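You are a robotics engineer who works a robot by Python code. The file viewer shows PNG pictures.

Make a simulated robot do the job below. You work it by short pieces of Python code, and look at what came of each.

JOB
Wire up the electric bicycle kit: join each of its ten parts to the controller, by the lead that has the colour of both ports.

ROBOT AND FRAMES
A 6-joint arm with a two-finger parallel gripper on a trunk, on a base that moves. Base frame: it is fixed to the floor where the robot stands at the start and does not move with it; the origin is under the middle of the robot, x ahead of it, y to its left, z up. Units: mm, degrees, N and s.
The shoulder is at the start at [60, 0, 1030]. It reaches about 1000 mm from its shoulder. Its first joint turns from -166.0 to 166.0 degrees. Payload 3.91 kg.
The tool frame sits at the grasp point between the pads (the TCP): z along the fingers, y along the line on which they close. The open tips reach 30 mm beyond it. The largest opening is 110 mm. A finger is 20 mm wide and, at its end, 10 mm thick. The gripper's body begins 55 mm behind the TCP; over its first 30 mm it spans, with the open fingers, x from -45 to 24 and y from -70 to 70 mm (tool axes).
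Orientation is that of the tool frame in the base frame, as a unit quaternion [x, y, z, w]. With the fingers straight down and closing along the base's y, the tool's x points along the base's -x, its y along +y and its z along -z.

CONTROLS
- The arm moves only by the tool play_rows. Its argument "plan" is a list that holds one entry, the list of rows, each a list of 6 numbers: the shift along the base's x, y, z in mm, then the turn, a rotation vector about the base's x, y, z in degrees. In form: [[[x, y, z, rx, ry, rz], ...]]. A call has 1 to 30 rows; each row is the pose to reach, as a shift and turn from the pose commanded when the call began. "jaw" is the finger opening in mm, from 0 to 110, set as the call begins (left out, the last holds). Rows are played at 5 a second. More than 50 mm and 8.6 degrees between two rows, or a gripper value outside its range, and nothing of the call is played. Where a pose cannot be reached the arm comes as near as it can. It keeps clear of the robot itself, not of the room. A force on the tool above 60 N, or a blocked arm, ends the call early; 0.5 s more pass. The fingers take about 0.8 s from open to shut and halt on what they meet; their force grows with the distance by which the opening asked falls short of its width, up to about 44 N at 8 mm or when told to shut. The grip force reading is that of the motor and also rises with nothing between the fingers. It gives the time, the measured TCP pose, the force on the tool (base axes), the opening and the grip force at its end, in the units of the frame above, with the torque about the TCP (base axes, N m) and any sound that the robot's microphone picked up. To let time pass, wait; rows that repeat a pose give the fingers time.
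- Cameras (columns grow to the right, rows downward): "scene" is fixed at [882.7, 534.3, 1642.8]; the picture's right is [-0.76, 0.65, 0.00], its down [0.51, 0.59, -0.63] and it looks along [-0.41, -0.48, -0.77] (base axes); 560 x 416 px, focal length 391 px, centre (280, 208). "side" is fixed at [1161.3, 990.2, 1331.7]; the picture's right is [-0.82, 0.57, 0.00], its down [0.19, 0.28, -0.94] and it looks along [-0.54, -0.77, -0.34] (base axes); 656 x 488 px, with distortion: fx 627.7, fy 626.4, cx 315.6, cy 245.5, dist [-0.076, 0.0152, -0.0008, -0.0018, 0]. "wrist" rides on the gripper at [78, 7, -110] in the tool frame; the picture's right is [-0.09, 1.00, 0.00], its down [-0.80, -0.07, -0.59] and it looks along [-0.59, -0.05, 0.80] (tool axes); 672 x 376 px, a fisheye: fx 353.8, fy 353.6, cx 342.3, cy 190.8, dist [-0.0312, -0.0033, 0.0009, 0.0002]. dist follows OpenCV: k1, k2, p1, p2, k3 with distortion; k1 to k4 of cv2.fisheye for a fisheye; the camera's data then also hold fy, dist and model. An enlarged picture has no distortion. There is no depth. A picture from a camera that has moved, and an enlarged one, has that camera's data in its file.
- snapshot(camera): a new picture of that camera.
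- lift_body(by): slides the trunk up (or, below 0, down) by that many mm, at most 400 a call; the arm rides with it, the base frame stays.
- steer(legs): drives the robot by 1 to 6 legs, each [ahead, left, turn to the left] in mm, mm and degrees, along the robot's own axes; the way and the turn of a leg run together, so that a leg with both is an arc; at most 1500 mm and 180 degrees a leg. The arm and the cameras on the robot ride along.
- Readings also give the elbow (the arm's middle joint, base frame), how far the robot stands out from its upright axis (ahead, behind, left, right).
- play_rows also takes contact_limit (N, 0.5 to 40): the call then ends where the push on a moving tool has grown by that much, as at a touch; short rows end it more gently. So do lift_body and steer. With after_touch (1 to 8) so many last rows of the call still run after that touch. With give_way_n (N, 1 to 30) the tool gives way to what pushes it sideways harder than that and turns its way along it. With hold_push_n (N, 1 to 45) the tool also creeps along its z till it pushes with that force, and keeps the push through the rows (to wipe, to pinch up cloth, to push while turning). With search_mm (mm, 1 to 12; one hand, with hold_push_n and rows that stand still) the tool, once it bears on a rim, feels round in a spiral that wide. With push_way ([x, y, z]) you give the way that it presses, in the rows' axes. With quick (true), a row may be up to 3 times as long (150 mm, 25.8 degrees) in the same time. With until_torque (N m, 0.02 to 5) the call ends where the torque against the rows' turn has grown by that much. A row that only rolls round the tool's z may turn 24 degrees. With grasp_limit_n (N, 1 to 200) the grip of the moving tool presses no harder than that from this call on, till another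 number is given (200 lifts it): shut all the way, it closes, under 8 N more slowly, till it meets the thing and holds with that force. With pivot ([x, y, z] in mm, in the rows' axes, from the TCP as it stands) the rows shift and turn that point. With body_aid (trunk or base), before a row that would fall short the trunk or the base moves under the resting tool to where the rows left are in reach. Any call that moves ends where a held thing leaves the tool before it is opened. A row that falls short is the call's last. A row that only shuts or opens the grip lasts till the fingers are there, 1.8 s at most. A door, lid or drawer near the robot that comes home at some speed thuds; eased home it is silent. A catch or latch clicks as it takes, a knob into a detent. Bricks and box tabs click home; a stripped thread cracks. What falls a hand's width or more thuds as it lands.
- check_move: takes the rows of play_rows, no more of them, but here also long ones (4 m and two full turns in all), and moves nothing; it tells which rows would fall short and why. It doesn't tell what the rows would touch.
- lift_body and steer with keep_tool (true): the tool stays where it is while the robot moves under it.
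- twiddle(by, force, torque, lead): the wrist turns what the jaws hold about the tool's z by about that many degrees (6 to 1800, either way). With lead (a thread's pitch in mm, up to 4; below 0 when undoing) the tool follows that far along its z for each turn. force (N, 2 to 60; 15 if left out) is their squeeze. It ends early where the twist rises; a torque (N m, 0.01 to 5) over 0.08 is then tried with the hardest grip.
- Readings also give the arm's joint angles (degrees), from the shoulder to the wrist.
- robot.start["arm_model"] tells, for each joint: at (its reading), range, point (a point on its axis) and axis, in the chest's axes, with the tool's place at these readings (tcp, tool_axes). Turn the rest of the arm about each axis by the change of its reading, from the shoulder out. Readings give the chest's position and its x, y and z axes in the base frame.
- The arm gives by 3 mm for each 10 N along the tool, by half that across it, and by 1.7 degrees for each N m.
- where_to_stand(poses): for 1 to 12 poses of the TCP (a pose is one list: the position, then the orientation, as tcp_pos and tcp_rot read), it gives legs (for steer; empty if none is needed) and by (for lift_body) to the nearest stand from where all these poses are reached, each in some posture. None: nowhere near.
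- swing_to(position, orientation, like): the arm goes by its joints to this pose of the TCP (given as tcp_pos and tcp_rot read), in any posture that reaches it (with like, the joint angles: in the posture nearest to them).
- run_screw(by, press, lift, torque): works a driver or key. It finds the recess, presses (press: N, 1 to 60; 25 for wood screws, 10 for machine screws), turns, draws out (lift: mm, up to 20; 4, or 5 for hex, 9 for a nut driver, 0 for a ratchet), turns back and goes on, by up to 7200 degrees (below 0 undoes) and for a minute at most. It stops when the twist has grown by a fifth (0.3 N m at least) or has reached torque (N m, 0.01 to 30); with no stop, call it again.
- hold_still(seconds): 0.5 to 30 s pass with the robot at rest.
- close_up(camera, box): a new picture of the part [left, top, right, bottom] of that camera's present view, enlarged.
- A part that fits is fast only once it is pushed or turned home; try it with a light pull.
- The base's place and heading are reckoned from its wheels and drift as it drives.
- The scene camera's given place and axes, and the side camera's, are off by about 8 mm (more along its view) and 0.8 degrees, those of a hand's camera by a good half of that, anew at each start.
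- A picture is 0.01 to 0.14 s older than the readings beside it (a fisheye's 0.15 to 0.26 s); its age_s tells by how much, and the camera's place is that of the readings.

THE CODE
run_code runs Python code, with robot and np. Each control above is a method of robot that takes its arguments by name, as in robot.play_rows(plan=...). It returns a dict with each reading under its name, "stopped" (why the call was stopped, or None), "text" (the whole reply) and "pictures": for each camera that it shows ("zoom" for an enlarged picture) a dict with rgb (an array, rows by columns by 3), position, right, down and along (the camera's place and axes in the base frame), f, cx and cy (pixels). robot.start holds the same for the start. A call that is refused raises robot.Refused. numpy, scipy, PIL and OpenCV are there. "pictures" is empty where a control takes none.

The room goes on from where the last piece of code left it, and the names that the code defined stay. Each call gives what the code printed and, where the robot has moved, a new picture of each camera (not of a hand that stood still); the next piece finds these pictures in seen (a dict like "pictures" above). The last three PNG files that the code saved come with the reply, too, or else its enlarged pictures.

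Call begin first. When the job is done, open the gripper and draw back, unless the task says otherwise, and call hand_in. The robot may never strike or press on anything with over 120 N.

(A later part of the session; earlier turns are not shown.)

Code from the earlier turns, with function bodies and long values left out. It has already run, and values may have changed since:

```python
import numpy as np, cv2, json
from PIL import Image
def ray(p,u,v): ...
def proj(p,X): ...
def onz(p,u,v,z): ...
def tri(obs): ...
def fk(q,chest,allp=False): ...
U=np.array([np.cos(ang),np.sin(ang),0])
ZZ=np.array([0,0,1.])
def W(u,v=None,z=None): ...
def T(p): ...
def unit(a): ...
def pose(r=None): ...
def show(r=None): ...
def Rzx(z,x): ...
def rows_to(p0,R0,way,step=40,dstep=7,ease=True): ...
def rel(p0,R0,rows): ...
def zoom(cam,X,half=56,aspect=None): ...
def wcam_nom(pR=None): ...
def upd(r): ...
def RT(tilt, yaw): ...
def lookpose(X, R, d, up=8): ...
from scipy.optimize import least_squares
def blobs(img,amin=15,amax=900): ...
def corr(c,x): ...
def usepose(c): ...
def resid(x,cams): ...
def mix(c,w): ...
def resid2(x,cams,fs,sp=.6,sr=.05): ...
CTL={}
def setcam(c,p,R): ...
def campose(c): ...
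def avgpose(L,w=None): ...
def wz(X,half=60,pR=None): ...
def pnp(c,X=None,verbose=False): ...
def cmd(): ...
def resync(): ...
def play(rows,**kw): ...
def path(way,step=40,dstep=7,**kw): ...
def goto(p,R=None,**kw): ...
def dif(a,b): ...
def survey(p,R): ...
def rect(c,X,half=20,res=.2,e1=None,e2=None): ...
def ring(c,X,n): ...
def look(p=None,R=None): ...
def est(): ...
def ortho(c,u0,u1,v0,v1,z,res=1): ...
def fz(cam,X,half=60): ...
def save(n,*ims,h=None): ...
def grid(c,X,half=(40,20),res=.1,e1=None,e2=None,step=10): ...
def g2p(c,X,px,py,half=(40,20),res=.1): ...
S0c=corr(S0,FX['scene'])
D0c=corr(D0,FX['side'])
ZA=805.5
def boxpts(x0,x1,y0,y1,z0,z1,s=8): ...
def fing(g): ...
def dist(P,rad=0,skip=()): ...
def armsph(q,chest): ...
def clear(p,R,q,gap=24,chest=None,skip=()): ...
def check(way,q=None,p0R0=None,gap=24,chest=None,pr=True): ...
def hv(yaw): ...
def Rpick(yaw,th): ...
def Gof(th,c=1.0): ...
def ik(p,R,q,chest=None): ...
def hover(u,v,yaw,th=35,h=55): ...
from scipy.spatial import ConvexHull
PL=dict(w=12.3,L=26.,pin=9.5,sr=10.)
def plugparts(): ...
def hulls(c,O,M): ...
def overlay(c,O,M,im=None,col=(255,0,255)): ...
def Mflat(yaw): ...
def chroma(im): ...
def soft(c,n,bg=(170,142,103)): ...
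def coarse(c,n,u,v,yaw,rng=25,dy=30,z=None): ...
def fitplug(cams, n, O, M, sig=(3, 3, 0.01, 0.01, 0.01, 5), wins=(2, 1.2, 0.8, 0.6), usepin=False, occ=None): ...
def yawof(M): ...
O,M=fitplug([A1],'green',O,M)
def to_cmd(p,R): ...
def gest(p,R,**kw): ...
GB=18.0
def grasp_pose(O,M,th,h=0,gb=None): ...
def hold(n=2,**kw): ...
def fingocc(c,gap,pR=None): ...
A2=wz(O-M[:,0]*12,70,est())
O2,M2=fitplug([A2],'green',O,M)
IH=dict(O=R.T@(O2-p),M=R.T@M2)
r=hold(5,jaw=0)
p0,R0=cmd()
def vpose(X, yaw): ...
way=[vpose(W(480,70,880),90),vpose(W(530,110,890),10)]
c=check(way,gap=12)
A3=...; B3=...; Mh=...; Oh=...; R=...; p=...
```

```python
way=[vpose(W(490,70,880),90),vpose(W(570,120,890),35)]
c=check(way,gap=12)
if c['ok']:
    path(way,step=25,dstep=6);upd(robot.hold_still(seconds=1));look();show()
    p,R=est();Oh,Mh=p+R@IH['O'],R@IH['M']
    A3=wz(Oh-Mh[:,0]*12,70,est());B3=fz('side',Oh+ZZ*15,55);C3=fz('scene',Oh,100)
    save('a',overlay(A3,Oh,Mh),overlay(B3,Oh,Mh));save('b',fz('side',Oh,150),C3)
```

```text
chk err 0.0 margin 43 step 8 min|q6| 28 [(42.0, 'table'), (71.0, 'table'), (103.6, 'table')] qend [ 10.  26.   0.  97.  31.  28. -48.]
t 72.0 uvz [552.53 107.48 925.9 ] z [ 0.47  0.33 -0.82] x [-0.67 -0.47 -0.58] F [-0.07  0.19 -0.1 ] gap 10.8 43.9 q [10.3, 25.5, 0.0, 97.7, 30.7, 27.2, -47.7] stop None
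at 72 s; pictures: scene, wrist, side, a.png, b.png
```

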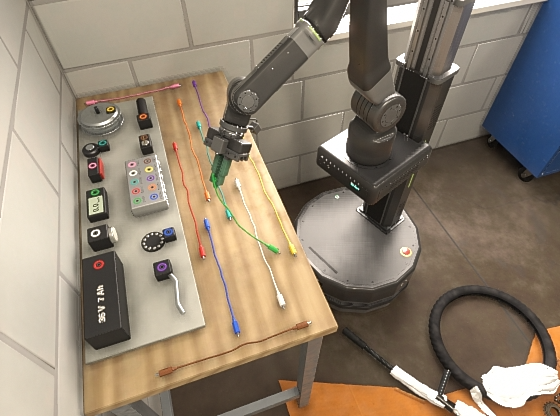

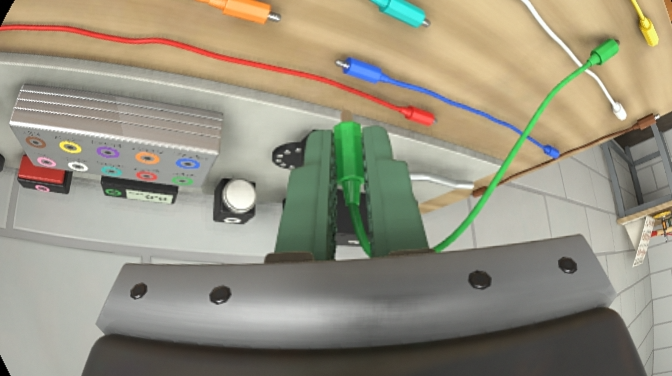

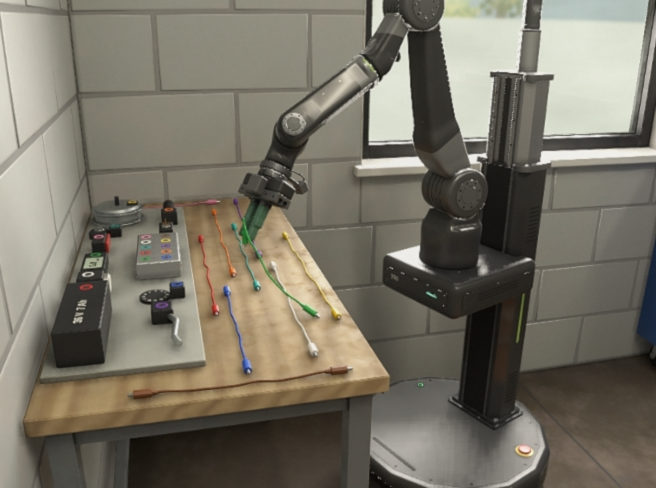

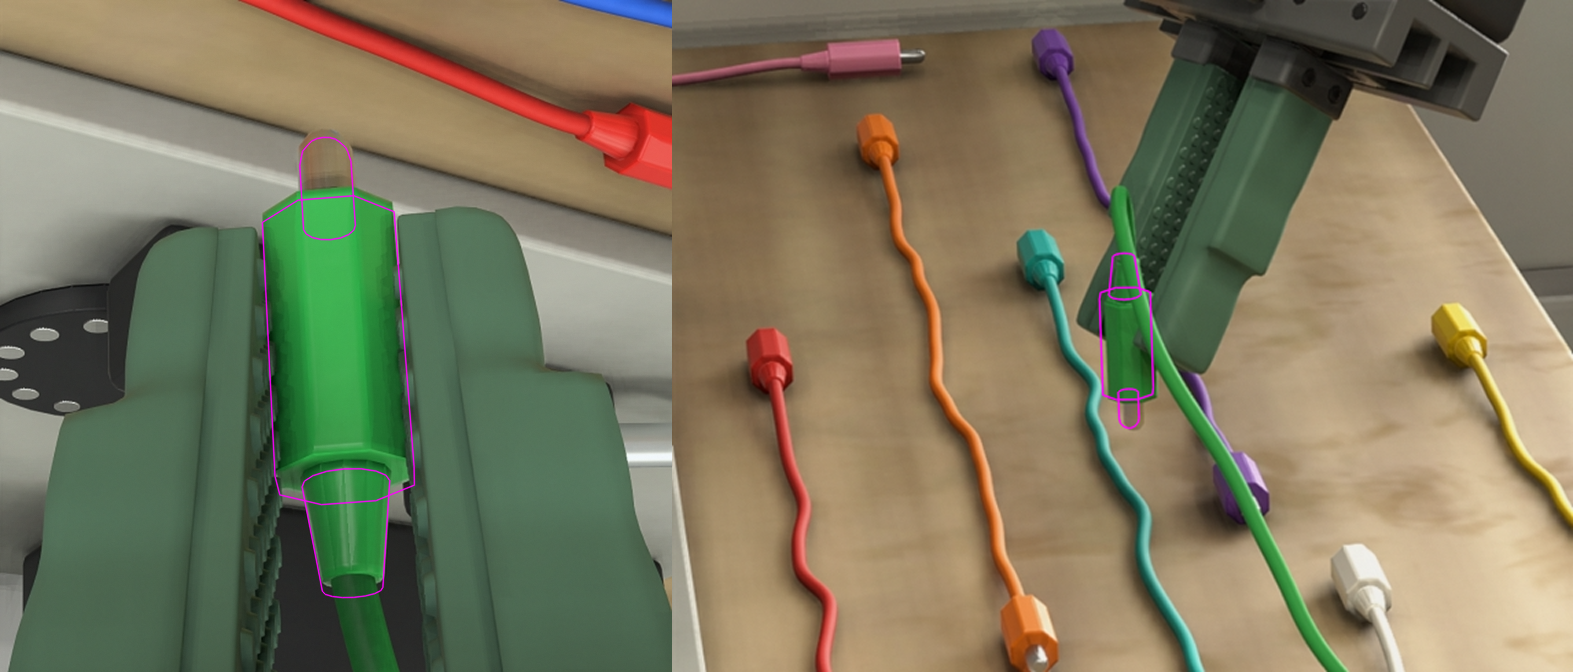

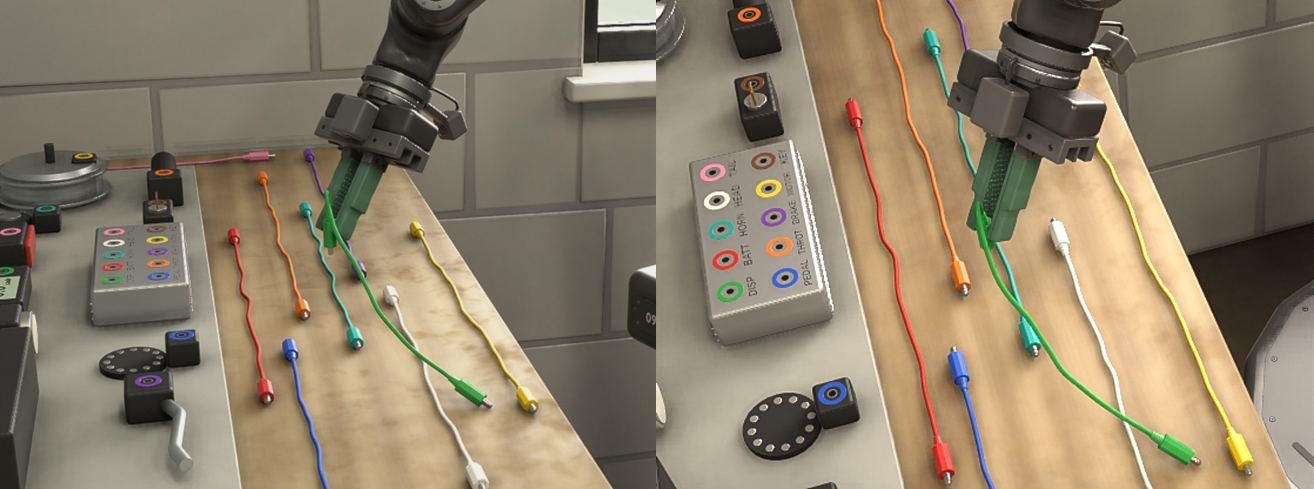

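```python
def refit(n,show_=True):
    p,R=est();Oh,Mh=p+R@IH['O'],R@IH['M']
    A=wz(Oh-Mh[:,0]*12,70,est())
    # plug axes: a, side (tool y), up
    O,M=fitplug([A],n,Oh,Mh,sig=(2,1,.5,.01,1.,1),wins=(1.5,1,.6),occ=[fingocc(A,12.5)])
    IH.update(O=R.T@(O-p),M=R.T@M);print('IH',IH['O'],IH['M'][:,0]);return overlay(A,O,M)
im=refit('green')
way=[vpose(W(520,210,1010),60),vpose(W(490,260,1120),70),vpose(W(600,110,1130),70)]
c=check(way,gap=12)
if c['ok']:
    path(way,step=20,dstep=6);upd(robot.hold_still(seconds=3));look();show()
    save('a',im,fz('side',W(600,110,980),170),fz('scene',W(600,110,950),110))
```

```text
fit [ 1.18  0.   -0.6  -0.    0.01  0.12] n 38 mean 0.21 med|r| 0.35
IH [ 4.06  0.1  41.61] [ 0.58 -0.    0.82]
chk err 0.0 margin 30 step 4 min|q6| 27 [(110.5, 'table'), (169.4, 'table'), (199.0, 'table')] qend [ 20.  24.   0.  58.  33.  85. -67.]
t 81.2 uvz [ 593.82   90.89 1166.2 ] z [ 0.2   0.54 -0.82] x [-0.29 -0.77 -0.57] F [-0.13  0.06 -0.7 ] gap 10.8 44.6 q [19.6, 23.5, 0.0, 57.8, 32.4, 85.1, -66.8] stop None
at 81 s; pictures: scene, wrist, side
```

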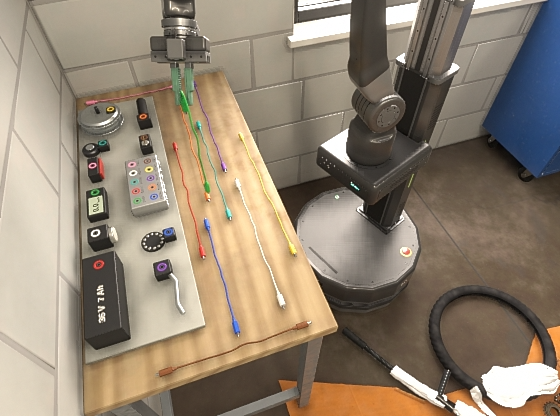

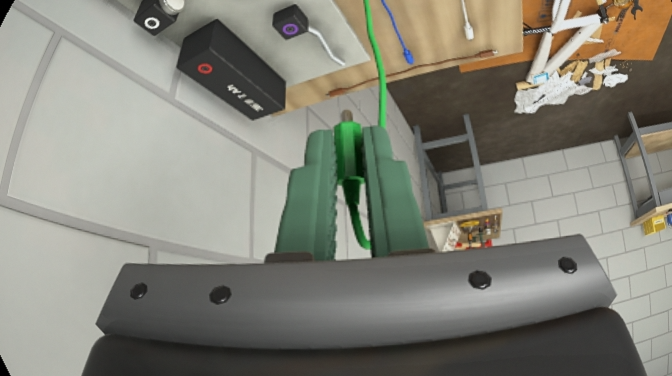

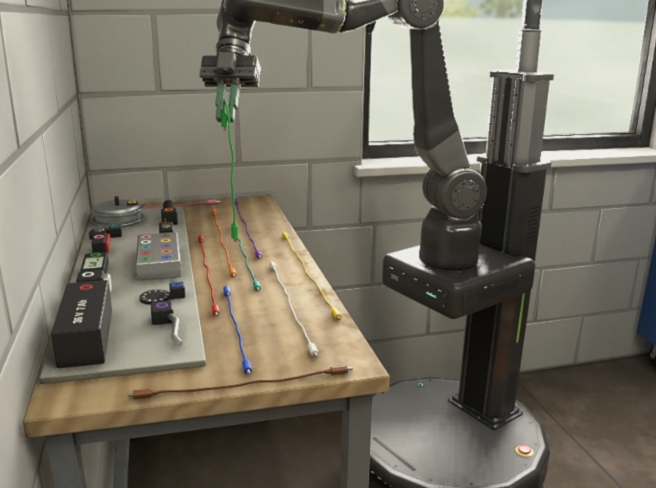

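```python
def save(n,*ims,h=None,maxw=1500):
    ims=[i['rgb'] if isinstance(i,dict) else i for i in ims];h=h or max(i.shape[0] for i in ims)
    h=min(h,int(maxw/sum(i.shape[1]/i.shape[0] for i in ims)))
    Image.fromarray(np.concatenate([cv2.resize(i,(int(i.shape[1]*h/i.shape[0]),h),interpolation=cv2.INTER_CUBIC if i.shape[0]<h else cv2.INTER_AREA) if i.shape[0]!=h else i for i in ims],1)).save(n+'.png')
X,e=tri([(S0c,208,196),(D0c,235,240)]);print(T(X),e)
B=fz('side',X,55);C=fz('scene',X,47)
save('a',B,C)
```

```text
[595.74 166.88 914.51] [0.64 0.64]
at 81 s; pictures: a.png
```

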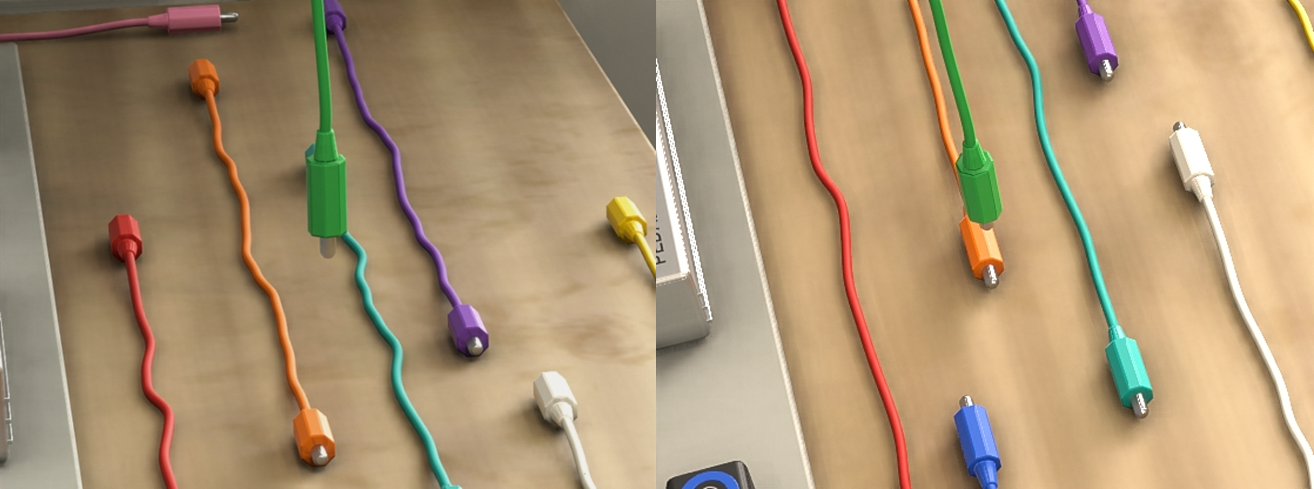

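```python
way=[vpose(W(*x),70) for x in [(624,78,1050),(624,74,1027),(624,45,1012),(624,-10,975),(624,-60,925),(640,-75,895)]]
c=check(way,gap=12)
if c['ok']:
    path(way[:1],step=15);upd(robot.hold_still(seconds=1));path(way[1:],step=12);upd(robot.hold_still(seconds=1));look();show()
    save('a',fz('side',W(620,60,840),100),fz('scene',W(620,60,840),85))
```

```text
chk err 0.0 margin 30 step 2 min|q6| 75 [(69.1, 'ctl'), (105.1, 'key'), (159.2, 'key')] qend [ 39.  44.   0.  63.  37.  75. -98.]
t 90.0 uvz [633.93 -94.66 931.8 ] z [ 0.2   0.54 -0.82] x [-0.29 -0.77 -0.58] F [ 0.35 -0.08 -1.1 ] gap 10.8 44.4 q [38.9, 44.1, 0.0, 63.7, 36.7, 74.2, -98.1] stop None
at 90 s; pictures: scene, wrist, side, a.png
```

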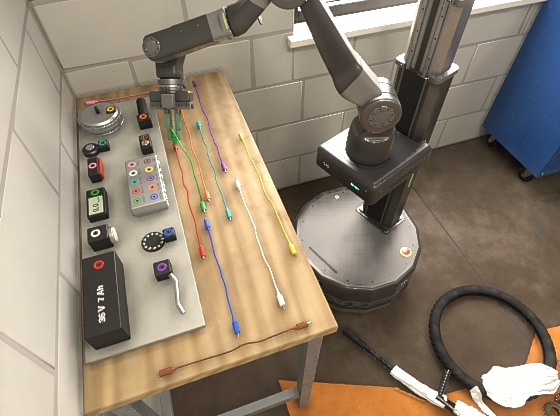

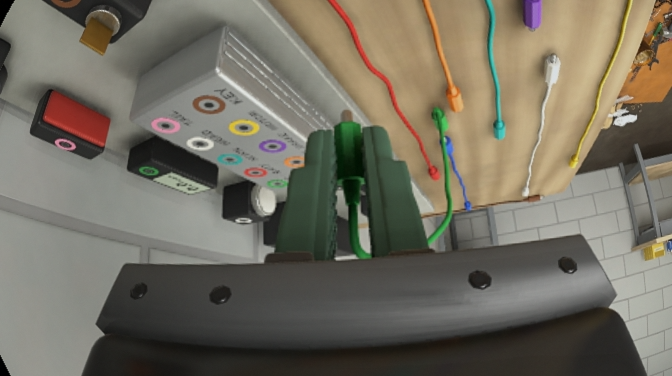

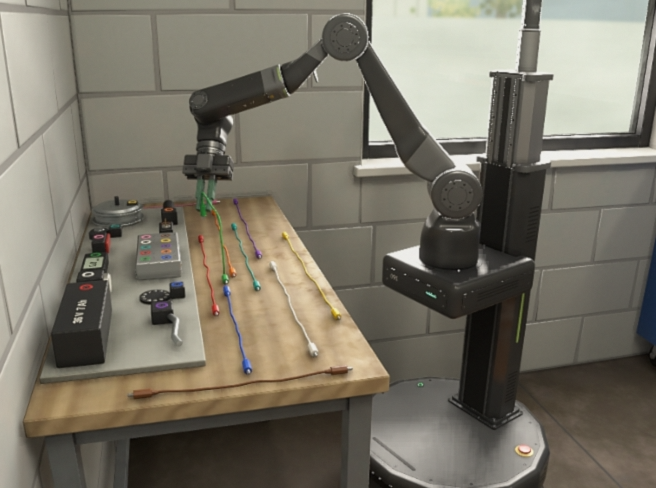

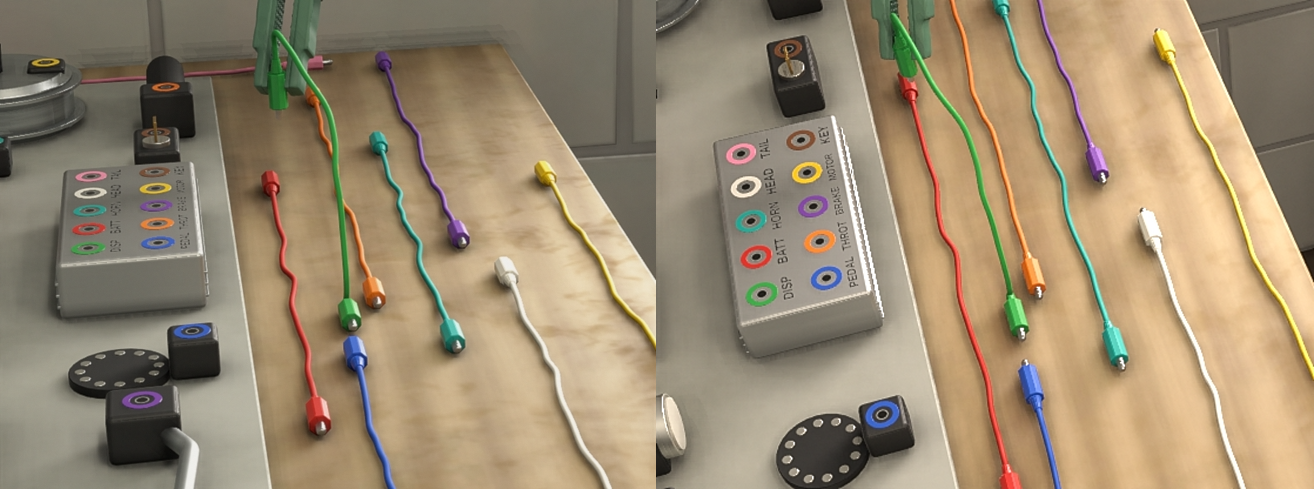

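```python
def plugw(): p,R=est();return p+R@IH['O'],R@IH['M']
def circ(c,X,im,r=10.8,col=(255,255,0)):
    k=np.radians(np.arange(0,360,10))
    for rr in(r,3.3):
        uv=proj(c,X+rr*np.c_[np.cos(k),np.sin(k),0*k]);cv2.polylines(im,[np.round(uv*16).astype(np.int32)],True,col,1,cv2.LINE_AA,4)
    return im
def viewport(X,ctl=False):
    look();
    if ctl:
        z=wz(X,150,est());pe=pnp(z,verbose=True)
    O,M=plugw();print('plug-port',T(O-X),'axis',T(M[:,0]))
    A=wz(O,70,est());B=fz('side',X+ZZ*20,55);C=fz('scene',X+ZZ*20,47)
    crop=lambda im:im[:,im.shape[1]//5:-im.shape[1]//5]
    save('a',circ(A,X,overlay(A,O,M)),crop(circ(B,X,overlay(B,O,M))),crop(circ(C,X,overlay(C,O,M))))
X=CTL['green']
way=[vpose(W(720,-30,888),70),vpose(X+ZZ*25,60),vpose(X+ZZ*16,60)]
c=check(way,gap=12)
if c['ok']:
    path(way,step=15);upd(robot.hold_still(seconds=.7));show();viewport(X,True)
```

```text
chk err 0.1 margin 40 step 3 min|q6| 63 [(21.8, 'ctl'), (80.8, 'ctl'), (110.3, 'ctl')] qend [ 23.  54.   0.  49.  35.  63. -74.]
t 94.3 uvz [765.09  45.88 904.7 ] z [ 0.29  0.5  -0.82] x [-0.42 -0.7  -0.58] F [-0.68  0.38 -0.6 ] gap 10.8 43.9 q [23.2, 54.2, 0.0, 49.2, 34.8, 63.0, -74.1] stop None
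pnp 5 [-1.11 -0.36 -0.57] [0.13 0.21 0.02] rms 0.06937985334251512
plug-port [ 0.67 -0.26 16.57] axis [ 0. -0. -1.]
at 94 s; pictures: scene, wrist, side, a.png
```

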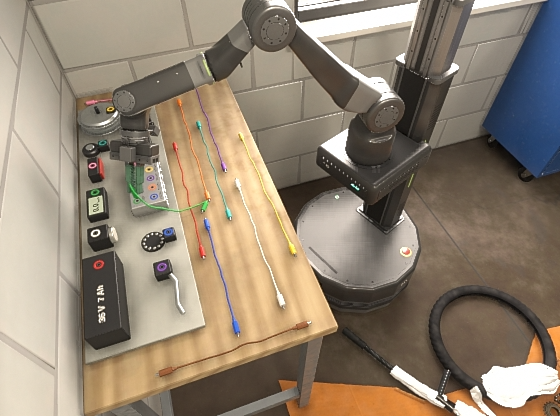

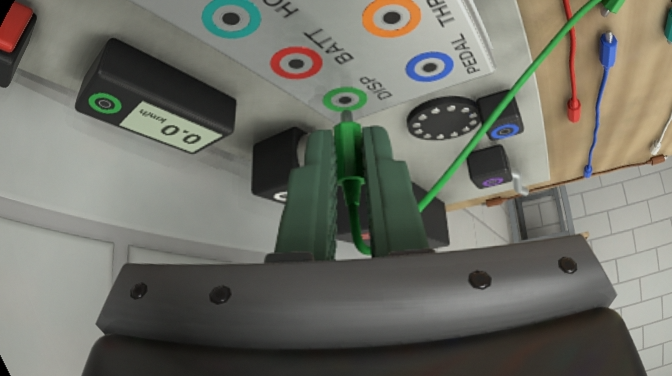

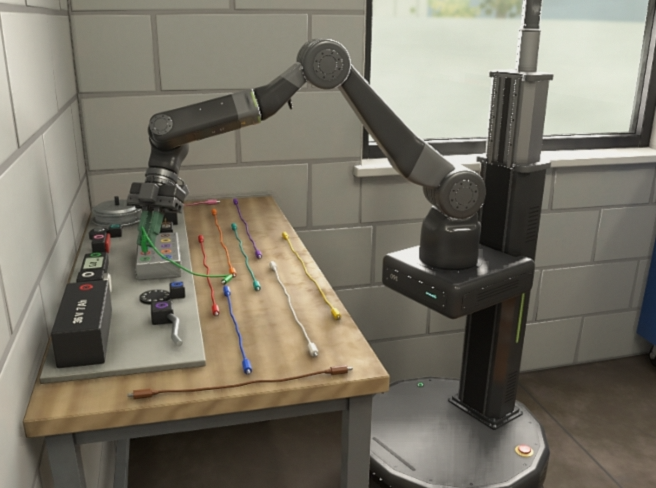

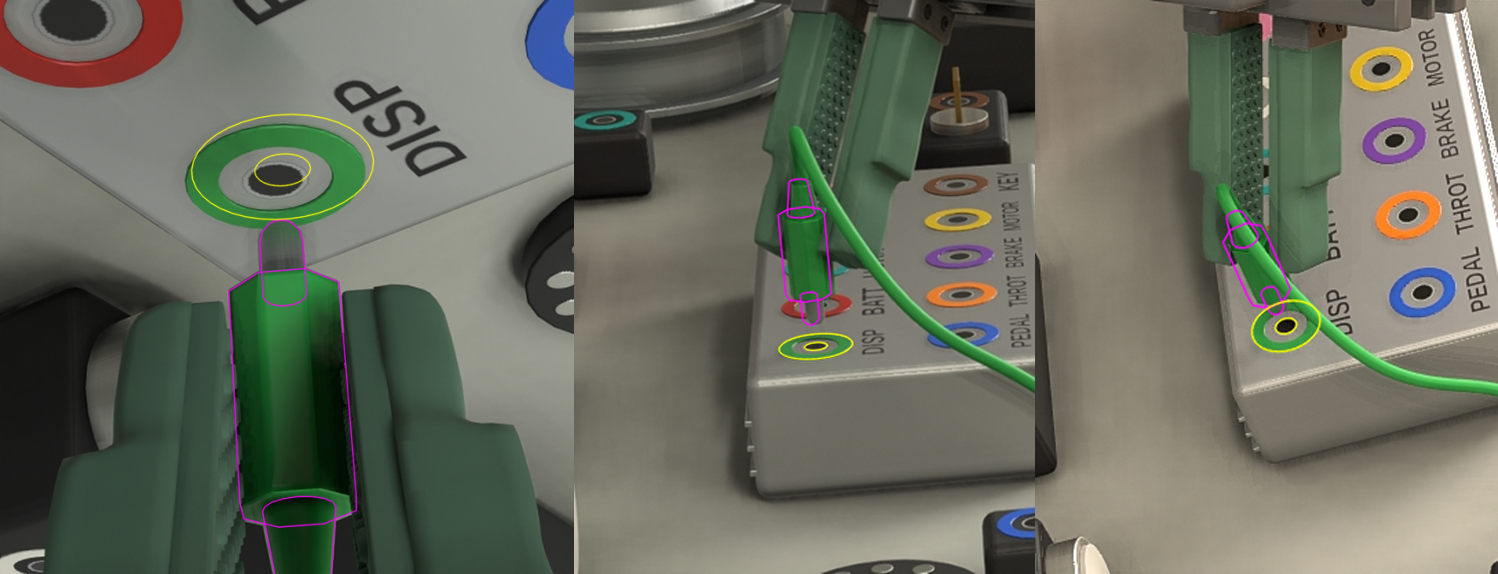

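```python
RR=10.75
def fitring(c,X,occ=(),sig=.8,rr=None):
    rr=rr or RR
    img=cv2.GaussianBlur(c['rgb'],(0,0),.8);f=np.concatenate([chroma(img)*4,np.log(img.astype(np.float32).mean(-1,keepdims=True)+10)*.25],-1).astype(np.float32)
    k=np.radians(np.arange(0,360,4));C=np.c_[np.cos(k),np.sin(k),0*k];x=np.zeros(3);sc=c['f']/np.linalg.norm(X-c['position'])
    for win in(1.6,1.,.5):
        uv=proj(c,X+x+rr*C);tn=np.roll(uv,-1,0)-np.roll(uv,1,0);nn=np.c_[tn[:,1],-tn[:,0]];nn/=np.linalg.norm(nn,axis=1)[:,None]
        nn*=np.sign(((uv-uv.mean(0))*nn).sum(1))[:,None];E=[]
        for i,(q,n_) in enumerate(zip(uv,nn)):
            if any(cv2.pointPolygonTest(h.astype(np.float32),(float(q[0]),float(q[1])),True)>-1.*sc for h in occ): continue
            ts=np.arange(-win*sc-1,win*sc+1,.25);xy=(q+ts[:,None]*n_).astype(np.float32)
            if xy.min()<1 or xy.max()>670: continue
            pr=cv2.remap(f,xy[None,:,0].copy(),xy[None,:,1].copy(),cv2.INTER_LINEAR)[0]
            g=np.linalg.norm(pr[8:]-pr[:-8],axis=1);j=g.argmax()
            if g[j]>.06:E.append((i,*(q+ts[j+4]*n_),*n_))
        E=np.array(E);I=E[:,0].astype(int)
        s=least_squares(lambda x:np.r_[((proj(c,X+x+rr*C[I])-E[:,1:3])*E[:,3:5]).sum(1)/1.5,x/sig],x,loss='soft_l1');x=s.x
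    r=s.fun[:-3]*1.5;print('ring shift',T(x),'n',len(r),'mean %.2f med %.2f'%(r.mean(),np.median(np.abs(r))));return x
O,M=plugw();A=wz(O,70,est())
dx=fitring(A,X,hulls(A,O,M))
B=fz('scene',W(630,90,810),47)
save('a',circ(A,X+dx,overlay(A,O,M)),B)
```

```text
ring shift [1.24 0.26 0.62] n 82 mean -0.08 med 0.46
at 94 s; pictures: a.png
```

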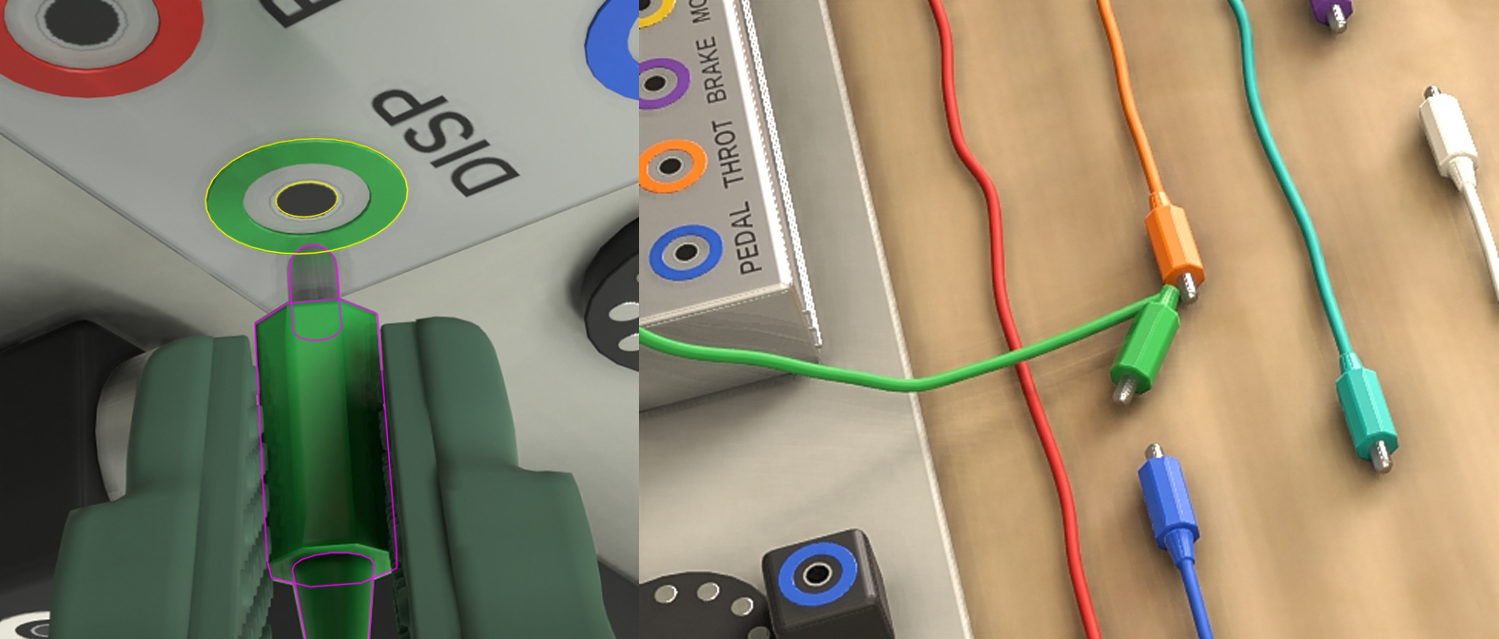

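```python
err=O-(X+dx);print(T(err))
p0,R0=cmd();p1=p0-err*[1,1,0]
play([(p1-ZZ*3,R0),(p1-ZZ*4,R0)]);h=err[2]-4
for k in range(8):
    p0,R0=cmd();r=play([(p0-ZZ*1,R0),(p0-ZZ*2,R0)],contact_limit=6);look();O,M=plugw()
    print(k,T(O-X),T(r['force']),r['torque'],[l for l in r['text'].split('\n') if 'sound' in l or 'click' in l])
    if r['stopped']: break
print(r['text']);viewport(X)
```

```text
[-0.57 -0.52 15.95]
0 [ 1.34 -0.    8.88] [ 0.04 -0.09  0.4 ] [0.01, -0.02, 0.0] []
1 [0.13 1.15 7.67] [-0.79  0.66  1.4 ] [0.04, 0.03, 0.0] []
2 [0.96 1.25 6.22] [-0.16  0.69  3.7 ] [0.05, -0.09, -0.02] []
3 [0.79 0.8  6.73] [-1.57  1.    4.2 ] [0.09, -0.05, 0.02] []
4 [0.11 1.27 4.75] [-0.25  1.19  7.2 ] [0.11, -0.11, 0.02] []
5 [-0.09  0.32  4.05] [-0.9   0.94  9.1 ] [0.18, -0.12, 0.02] []
OFF by [-0.99  0.8   4.56]
6 [1.   1.35 2.21] [-1.86  1.75 11.6 ] [0.23, -0.19, 0.01] []
7 [ 0.38  0.88 -1.02] [-1.24  0.7   9.  ] [0.18, -0.11, 0.03] []
t: 100.7
tcp_pos: [729.2, -232.6, 885.9]
tcp_rot: [-0.313, 0.9, 0.102, 0.287]
force: [-0.9, 1.1, 9.0]
torque: [0.18, -0.11, 0.03]
finger_gap: 10.8
grip_force: 43.7
joint angles: [23.3, 55.6, 0.0, 49.6, 35.7, 61.6, -75.5]
elbow: [358.2, -128.2, 1234.2]
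joints allow a turn about the tool's z of: [240.0, -90.0]
trunk travel left (down, up): [-365.0, 175.0]
robot x, y, heading: [0.8, -0.2, -0.1]
stands out: [760.0, 280.0, 280.0, 367.0]
chest position: [1.3, -0.2, 949.6]
chest axes: [[1.0, 0.0, -0.0009], [0.0, 1.0, 0.0006], [0.0009, -0.0006, 1.0]]
heard: snap
plug-port [ 0.38  0.88 -1.02] axis [ 0.  0. -1.]
at 101 s; pictures: scene, wrist, side, a.png
```

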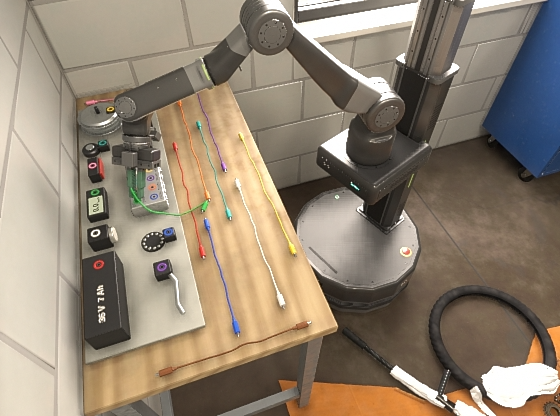

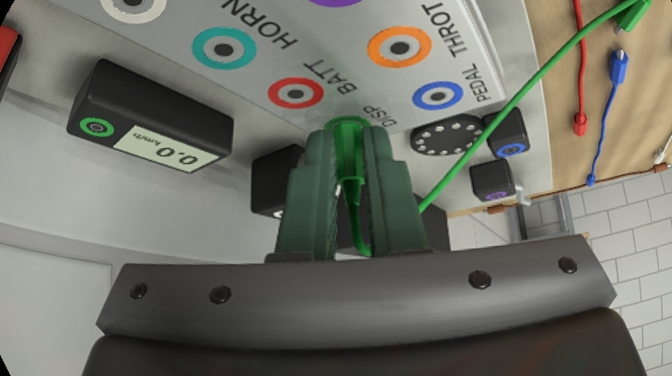

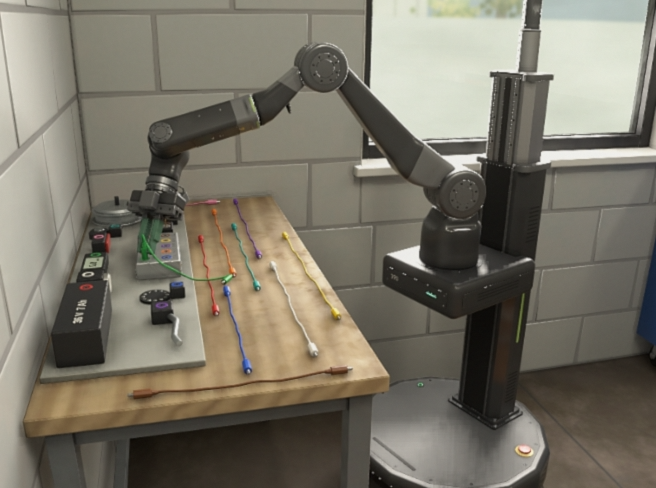

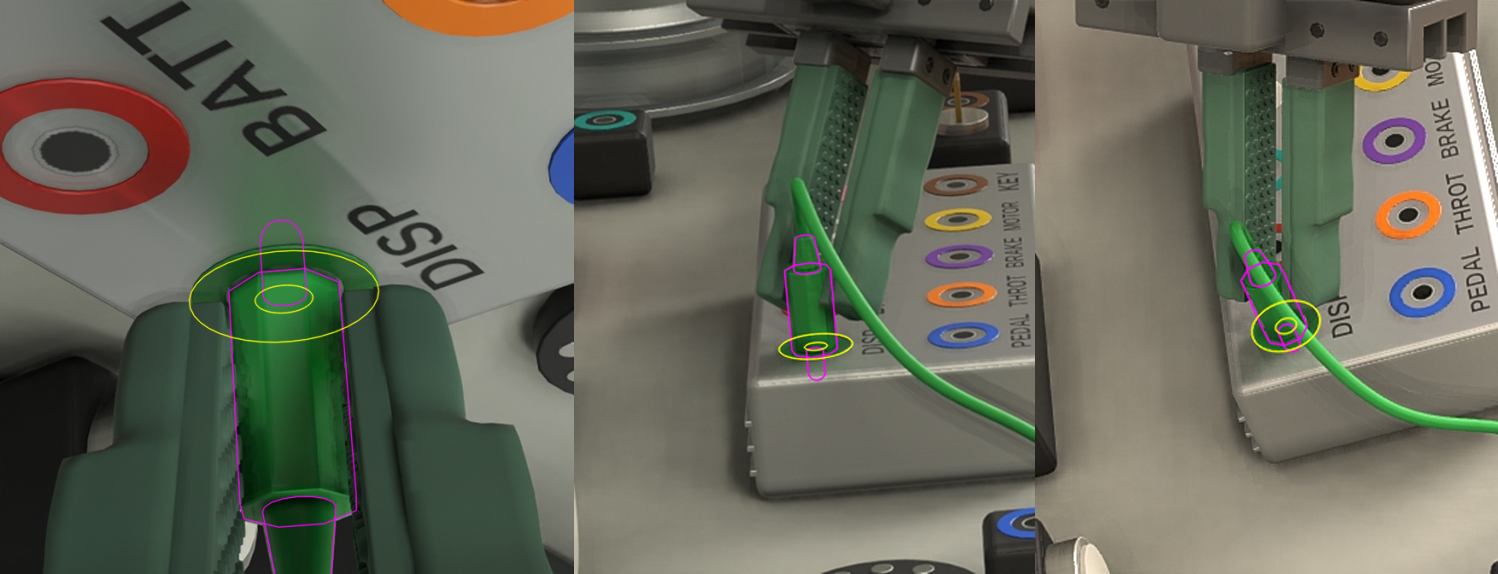

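```python
def heard(r): return [l for l in r['text'].split('\n') if l.startswith('heard')]
def fmean(): r=upd(robot.hold_still(seconds=.5));return T(r['force'])
for k in range(7):
    p0,R0=cmd();r=play([(p0+ZZ*1,R0)]);F=fmean();look();print(T(plugw()[0]-X),F,heard(r))
    if F[2]<-2.5: break
p0,R0=cmd();play([(p0-ZZ*1,R0)]);r=hold(4,jaw=22);show()
p0,R0=cmd();r=path([(p0-R0[:,2]*45,R0)],step=10);print(heard(r));show();look()
Mv=np.stack([-ZZ,np.cross(ZZ,hv(60)),np.cross(-ZZ,np.cross(ZZ,hv(60)))],1)
A=wz(X+ZZ*15,70,est());B=fz('side',X+ZZ*20,55);C=fz('scene',X+ZZ*20-U*60,70)
save('a',overlay(A,X,Mv),B,C)
```

```text
[ 0.43  0.87 -1.02] [-1.19  0.29  8.  ] []
[ 0.74  0.88 -1.62] [-1.19 -0.25  5.3 ] []
[ 0.78  0.93 -1.51] [-0.66  0.6   3.5 ] []
[ 0.09  0.67 -0.99] [-1.57  0.46  0.5 ] []
[ 0.71  0.47 -0.92] [-0.98  0.05 -2.8 ] []
t 106.5 uvz [764.43  47.02 885.8 ] z [ 0.29  0.5  -0.82] x [-0.42 -0.7  -0.57] F [ 0.2  -0.78  0.6 ] gap 22.3 0.0 q [23.2, 55.5, 0.0, 49.5, 35.2, 61.8, -74.9] stop None
[]
t 107.9 uvz [752.73  25.75 923.9 ] z [ 0.29  0.5  -0.82] x [-0.42 -0.7  -0.57] F [-0.31  0.52  0.5 ] gap 22.3 0.1 q [25.3, 51.9, 0.0, 50.2, 34.7, 65.3, -75.0] stop None
at 108 s; pictures: scene, wrist, side, a.png
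```

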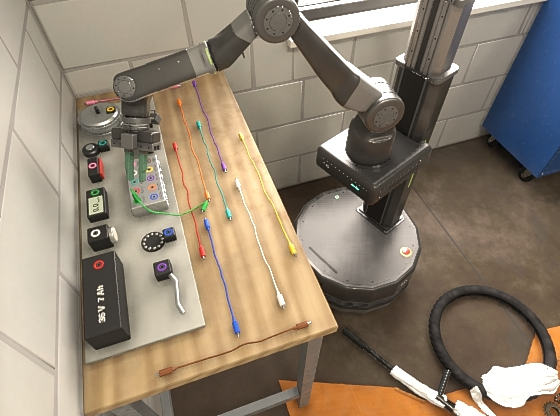

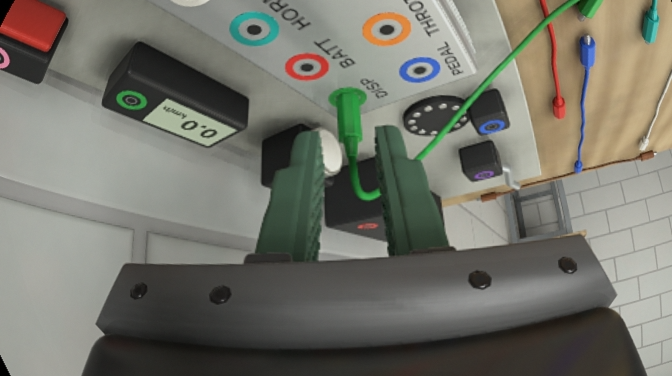

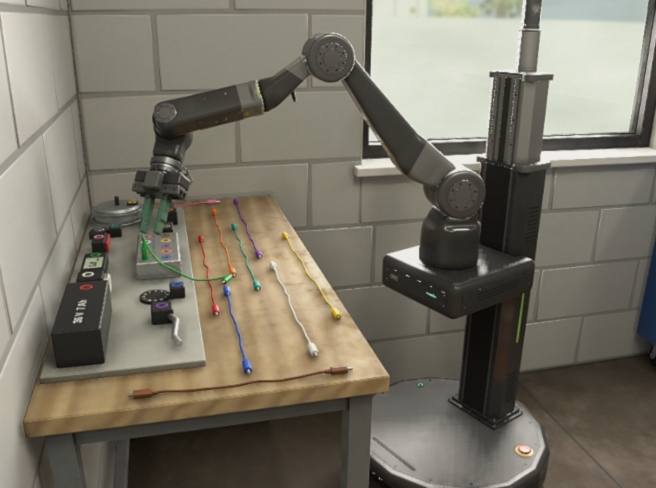

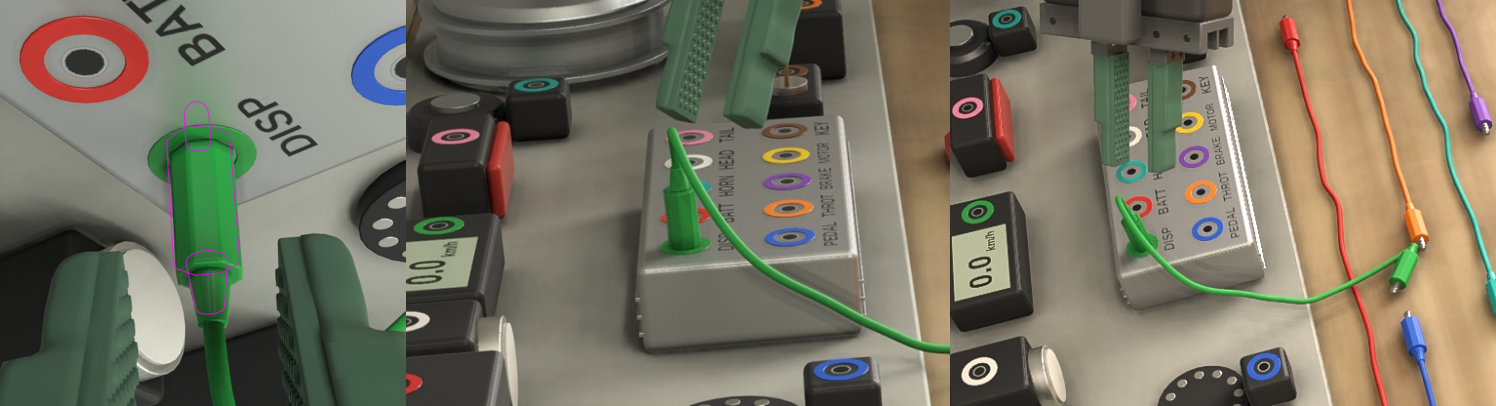

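```python
p0,R0=cmd()
way=[(p0+ZZ*50,R0),(W(640,60,1000),Rpick(200,90)),(W(600,80,960),Rpick(120,90)),hover(612,105,55,38,75)]
c=check(way)
if not c['ok']: print(c['Q'][::4].round())
```

```text
chk err 0.0 margin 35 step 5 min|q6| 47 [(59.2, 'ctl'), (97.8, 'ctl'), (135.3, 'table')] qend [26. 37.  0. 87. 67. 47. 75.]
at 108 s; pictures: none, as the robot has not moved
```

```python
path(way,step=30,jaw=40);upd(robot.hold_still(seconds=.5));look();show()
A=wz(W(615,105,ZA),80,est());O,M=coarse(A,'green',615,108,55);O,M=fitplug([A],'green',O,M);print(T(O),yawof(M))
save('a',overlay(A,O,M),overlay(B:=fz('side',O,55),O,M))
```

```text
t 116.0 uvz [602.07  91.73 902.3 ] z [ 0.45  0.64 -0.62] x [0.36 0.51 0.78] F [ 0.69  0.7  -0.3 ] gap 40.4 0.3 q [25.7, 37.3, 0.0, 86.9, 67.1, 47.5, 75.5] stop None
fit [-1.07 -0.06  0.    0.    0.   -0.35] n 117 mean -0.12 med|r| 0.37
[617.24 117.13 805.5 ] 57.65224465270236
at 116 s; pictures: scene, wrist, side, a.png
```

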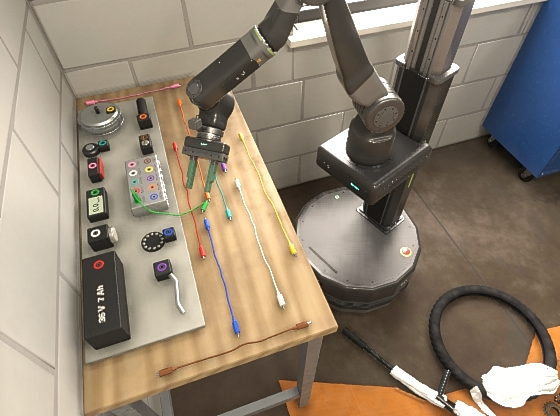

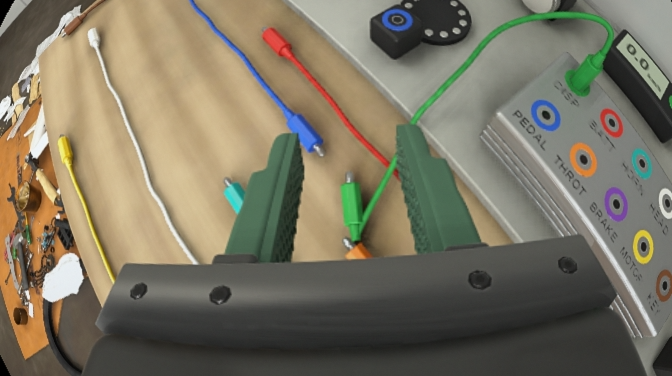

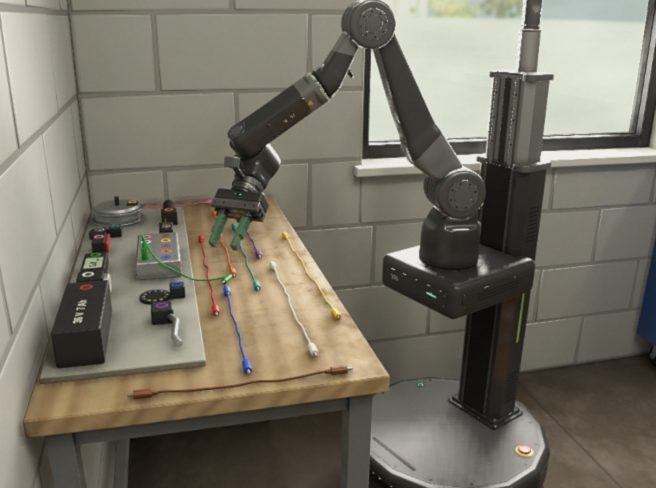

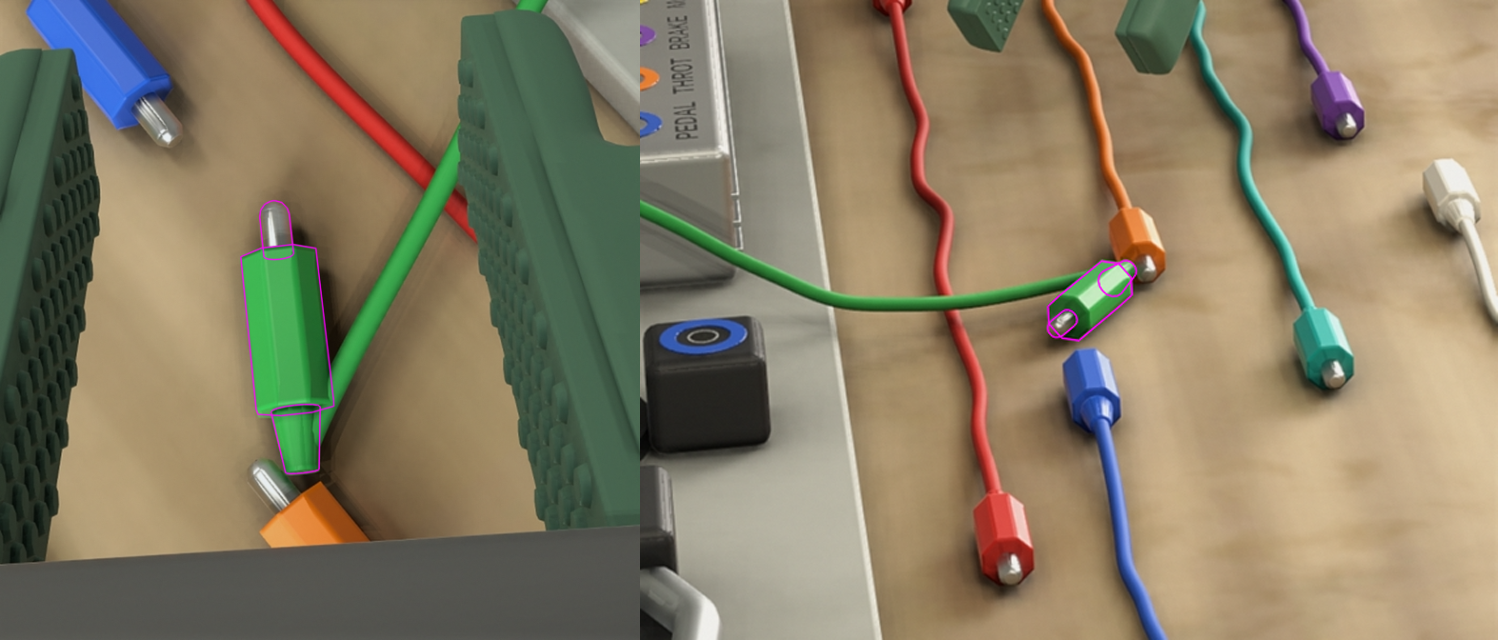

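```python
def toppose(O,yaw,s=1,tip=801.5,flip=False):
    R=Rpick(yaw+180*flip,90);P=O+hv(yaw)*s;return np.array([P[0],P[1],tip+30]),R
p,R=toppose(O,yawof(M),0)
way=[(p+ZZ*60,R),(p+ZZ*16,R)];c=check(way,gap=17)
path(way,step=20,jaw=17);upd(robot.hold_still(seconds=.5));look()
A=wz(O-M[:,0]*10,70,est());O1,M1=fitplug([A],'green',O,M,occ=[fingocc(A,17)]);print(T(O1),yawof(M1))
p,R=toppose(O1,yawof(M1),0)
gest(p+ZZ*12,R);p0,R0=cmd();r=play([(p0-ZZ*k,R0) for k in(3,6,9,11,12)],contact_limit=4);show();look()
A2=wz(O-M[:,0]*10,70,est());save('a',overlay(A,O1,M1),overlay(A2,O1,M1),fz('side',O,55))
```

```text
chk err 0.0 margin 33 step 6 min|q6| 44 [(18.0, 'table'), (53.0, 'ctl'), (105.1, 'ctl')] qend [  5.  47.   0.  74.  -0.  59. 139.]
fit [ 0.78  0.23 -0.   -0.    0.    0.04] n 100 mean 0.23 med|r| 0.69
[617.46 117.9  805.5 ] 57.69465415299026
t 121.1 uvz [616.55 117.19 832.9 ] z [-0.01 -0.   -1.  ] x [ 0.53  0.84 -0.01] F [ 0.29 -0.21  2.2 ] gap 17.2 0.1 q [4.9, 48.2, 0.0, 74.0, -0.2, 58.0, 138.8] stop None
at 121 s; pictures: scene, wrist, side, a.png
```

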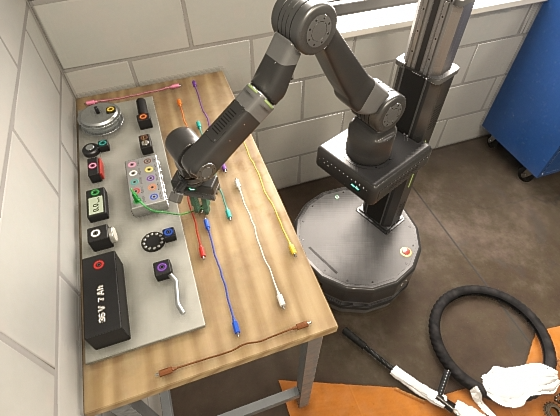

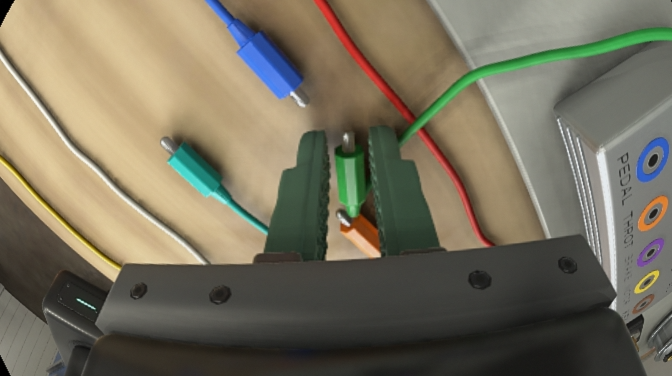

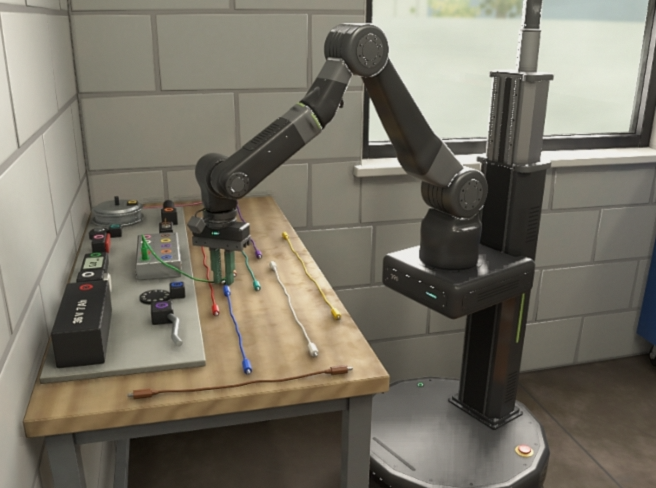

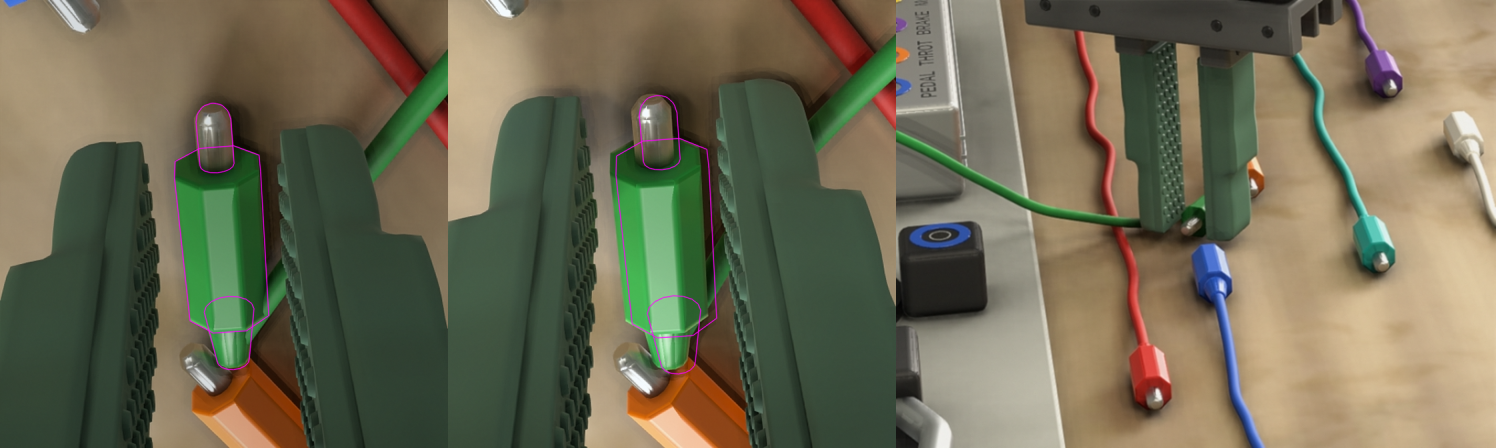

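```python
p0,R0=cmd();play([(p0+ZZ*.7,R0)]);hold(5,jaw=0);show()
p0,R0=cmd();p,R=toppose(W(598,138,ZA),84,0,802)
way=[(p0+ZZ*22,R0),(p+ZZ*20,R)];c=check(way,gap=12)
path(way,step=10,dstep=5);upd(robot.hold_still(seconds=.7));look();show()
save('a',wz(W(598,120,ZA+20),90,est()),fz('side',W(640,100,830),70))
```

```text
t 122.9 uvz [616.72 118.12 833.8 ] z [-0.   -0.01 -1.  ] x [ 0.53  0.84 -0.01] F [ 0.13 -0.06  0.4 ] gap 11.2 44.3 q [4.8, 48.2, 0.0, 74.0, -0.2, 58.1, 138.9] stop None
chk err 0.1 margin 33 step 3 min|q6| 58 [(15.0, 'table'), (50.4, 'ctl'), (102.8, 'ctl')] qend [  2.  45.   0.  77.  -0.  58. 115.]
t 126.3 uvz [598.63 138.77 852.  ] z [-0.01 -0.   -1.  ] x [ 0.11  0.99 -0.  ] F [ 1.3  -0.03 -0.4 ] gap 11.2 43.5 q [2.3, 45.2, 0.0, 76.3, 0.0, 58.7, 115.3] stop None
at 126 s; pictures: scene, wrist, side, a.png
```

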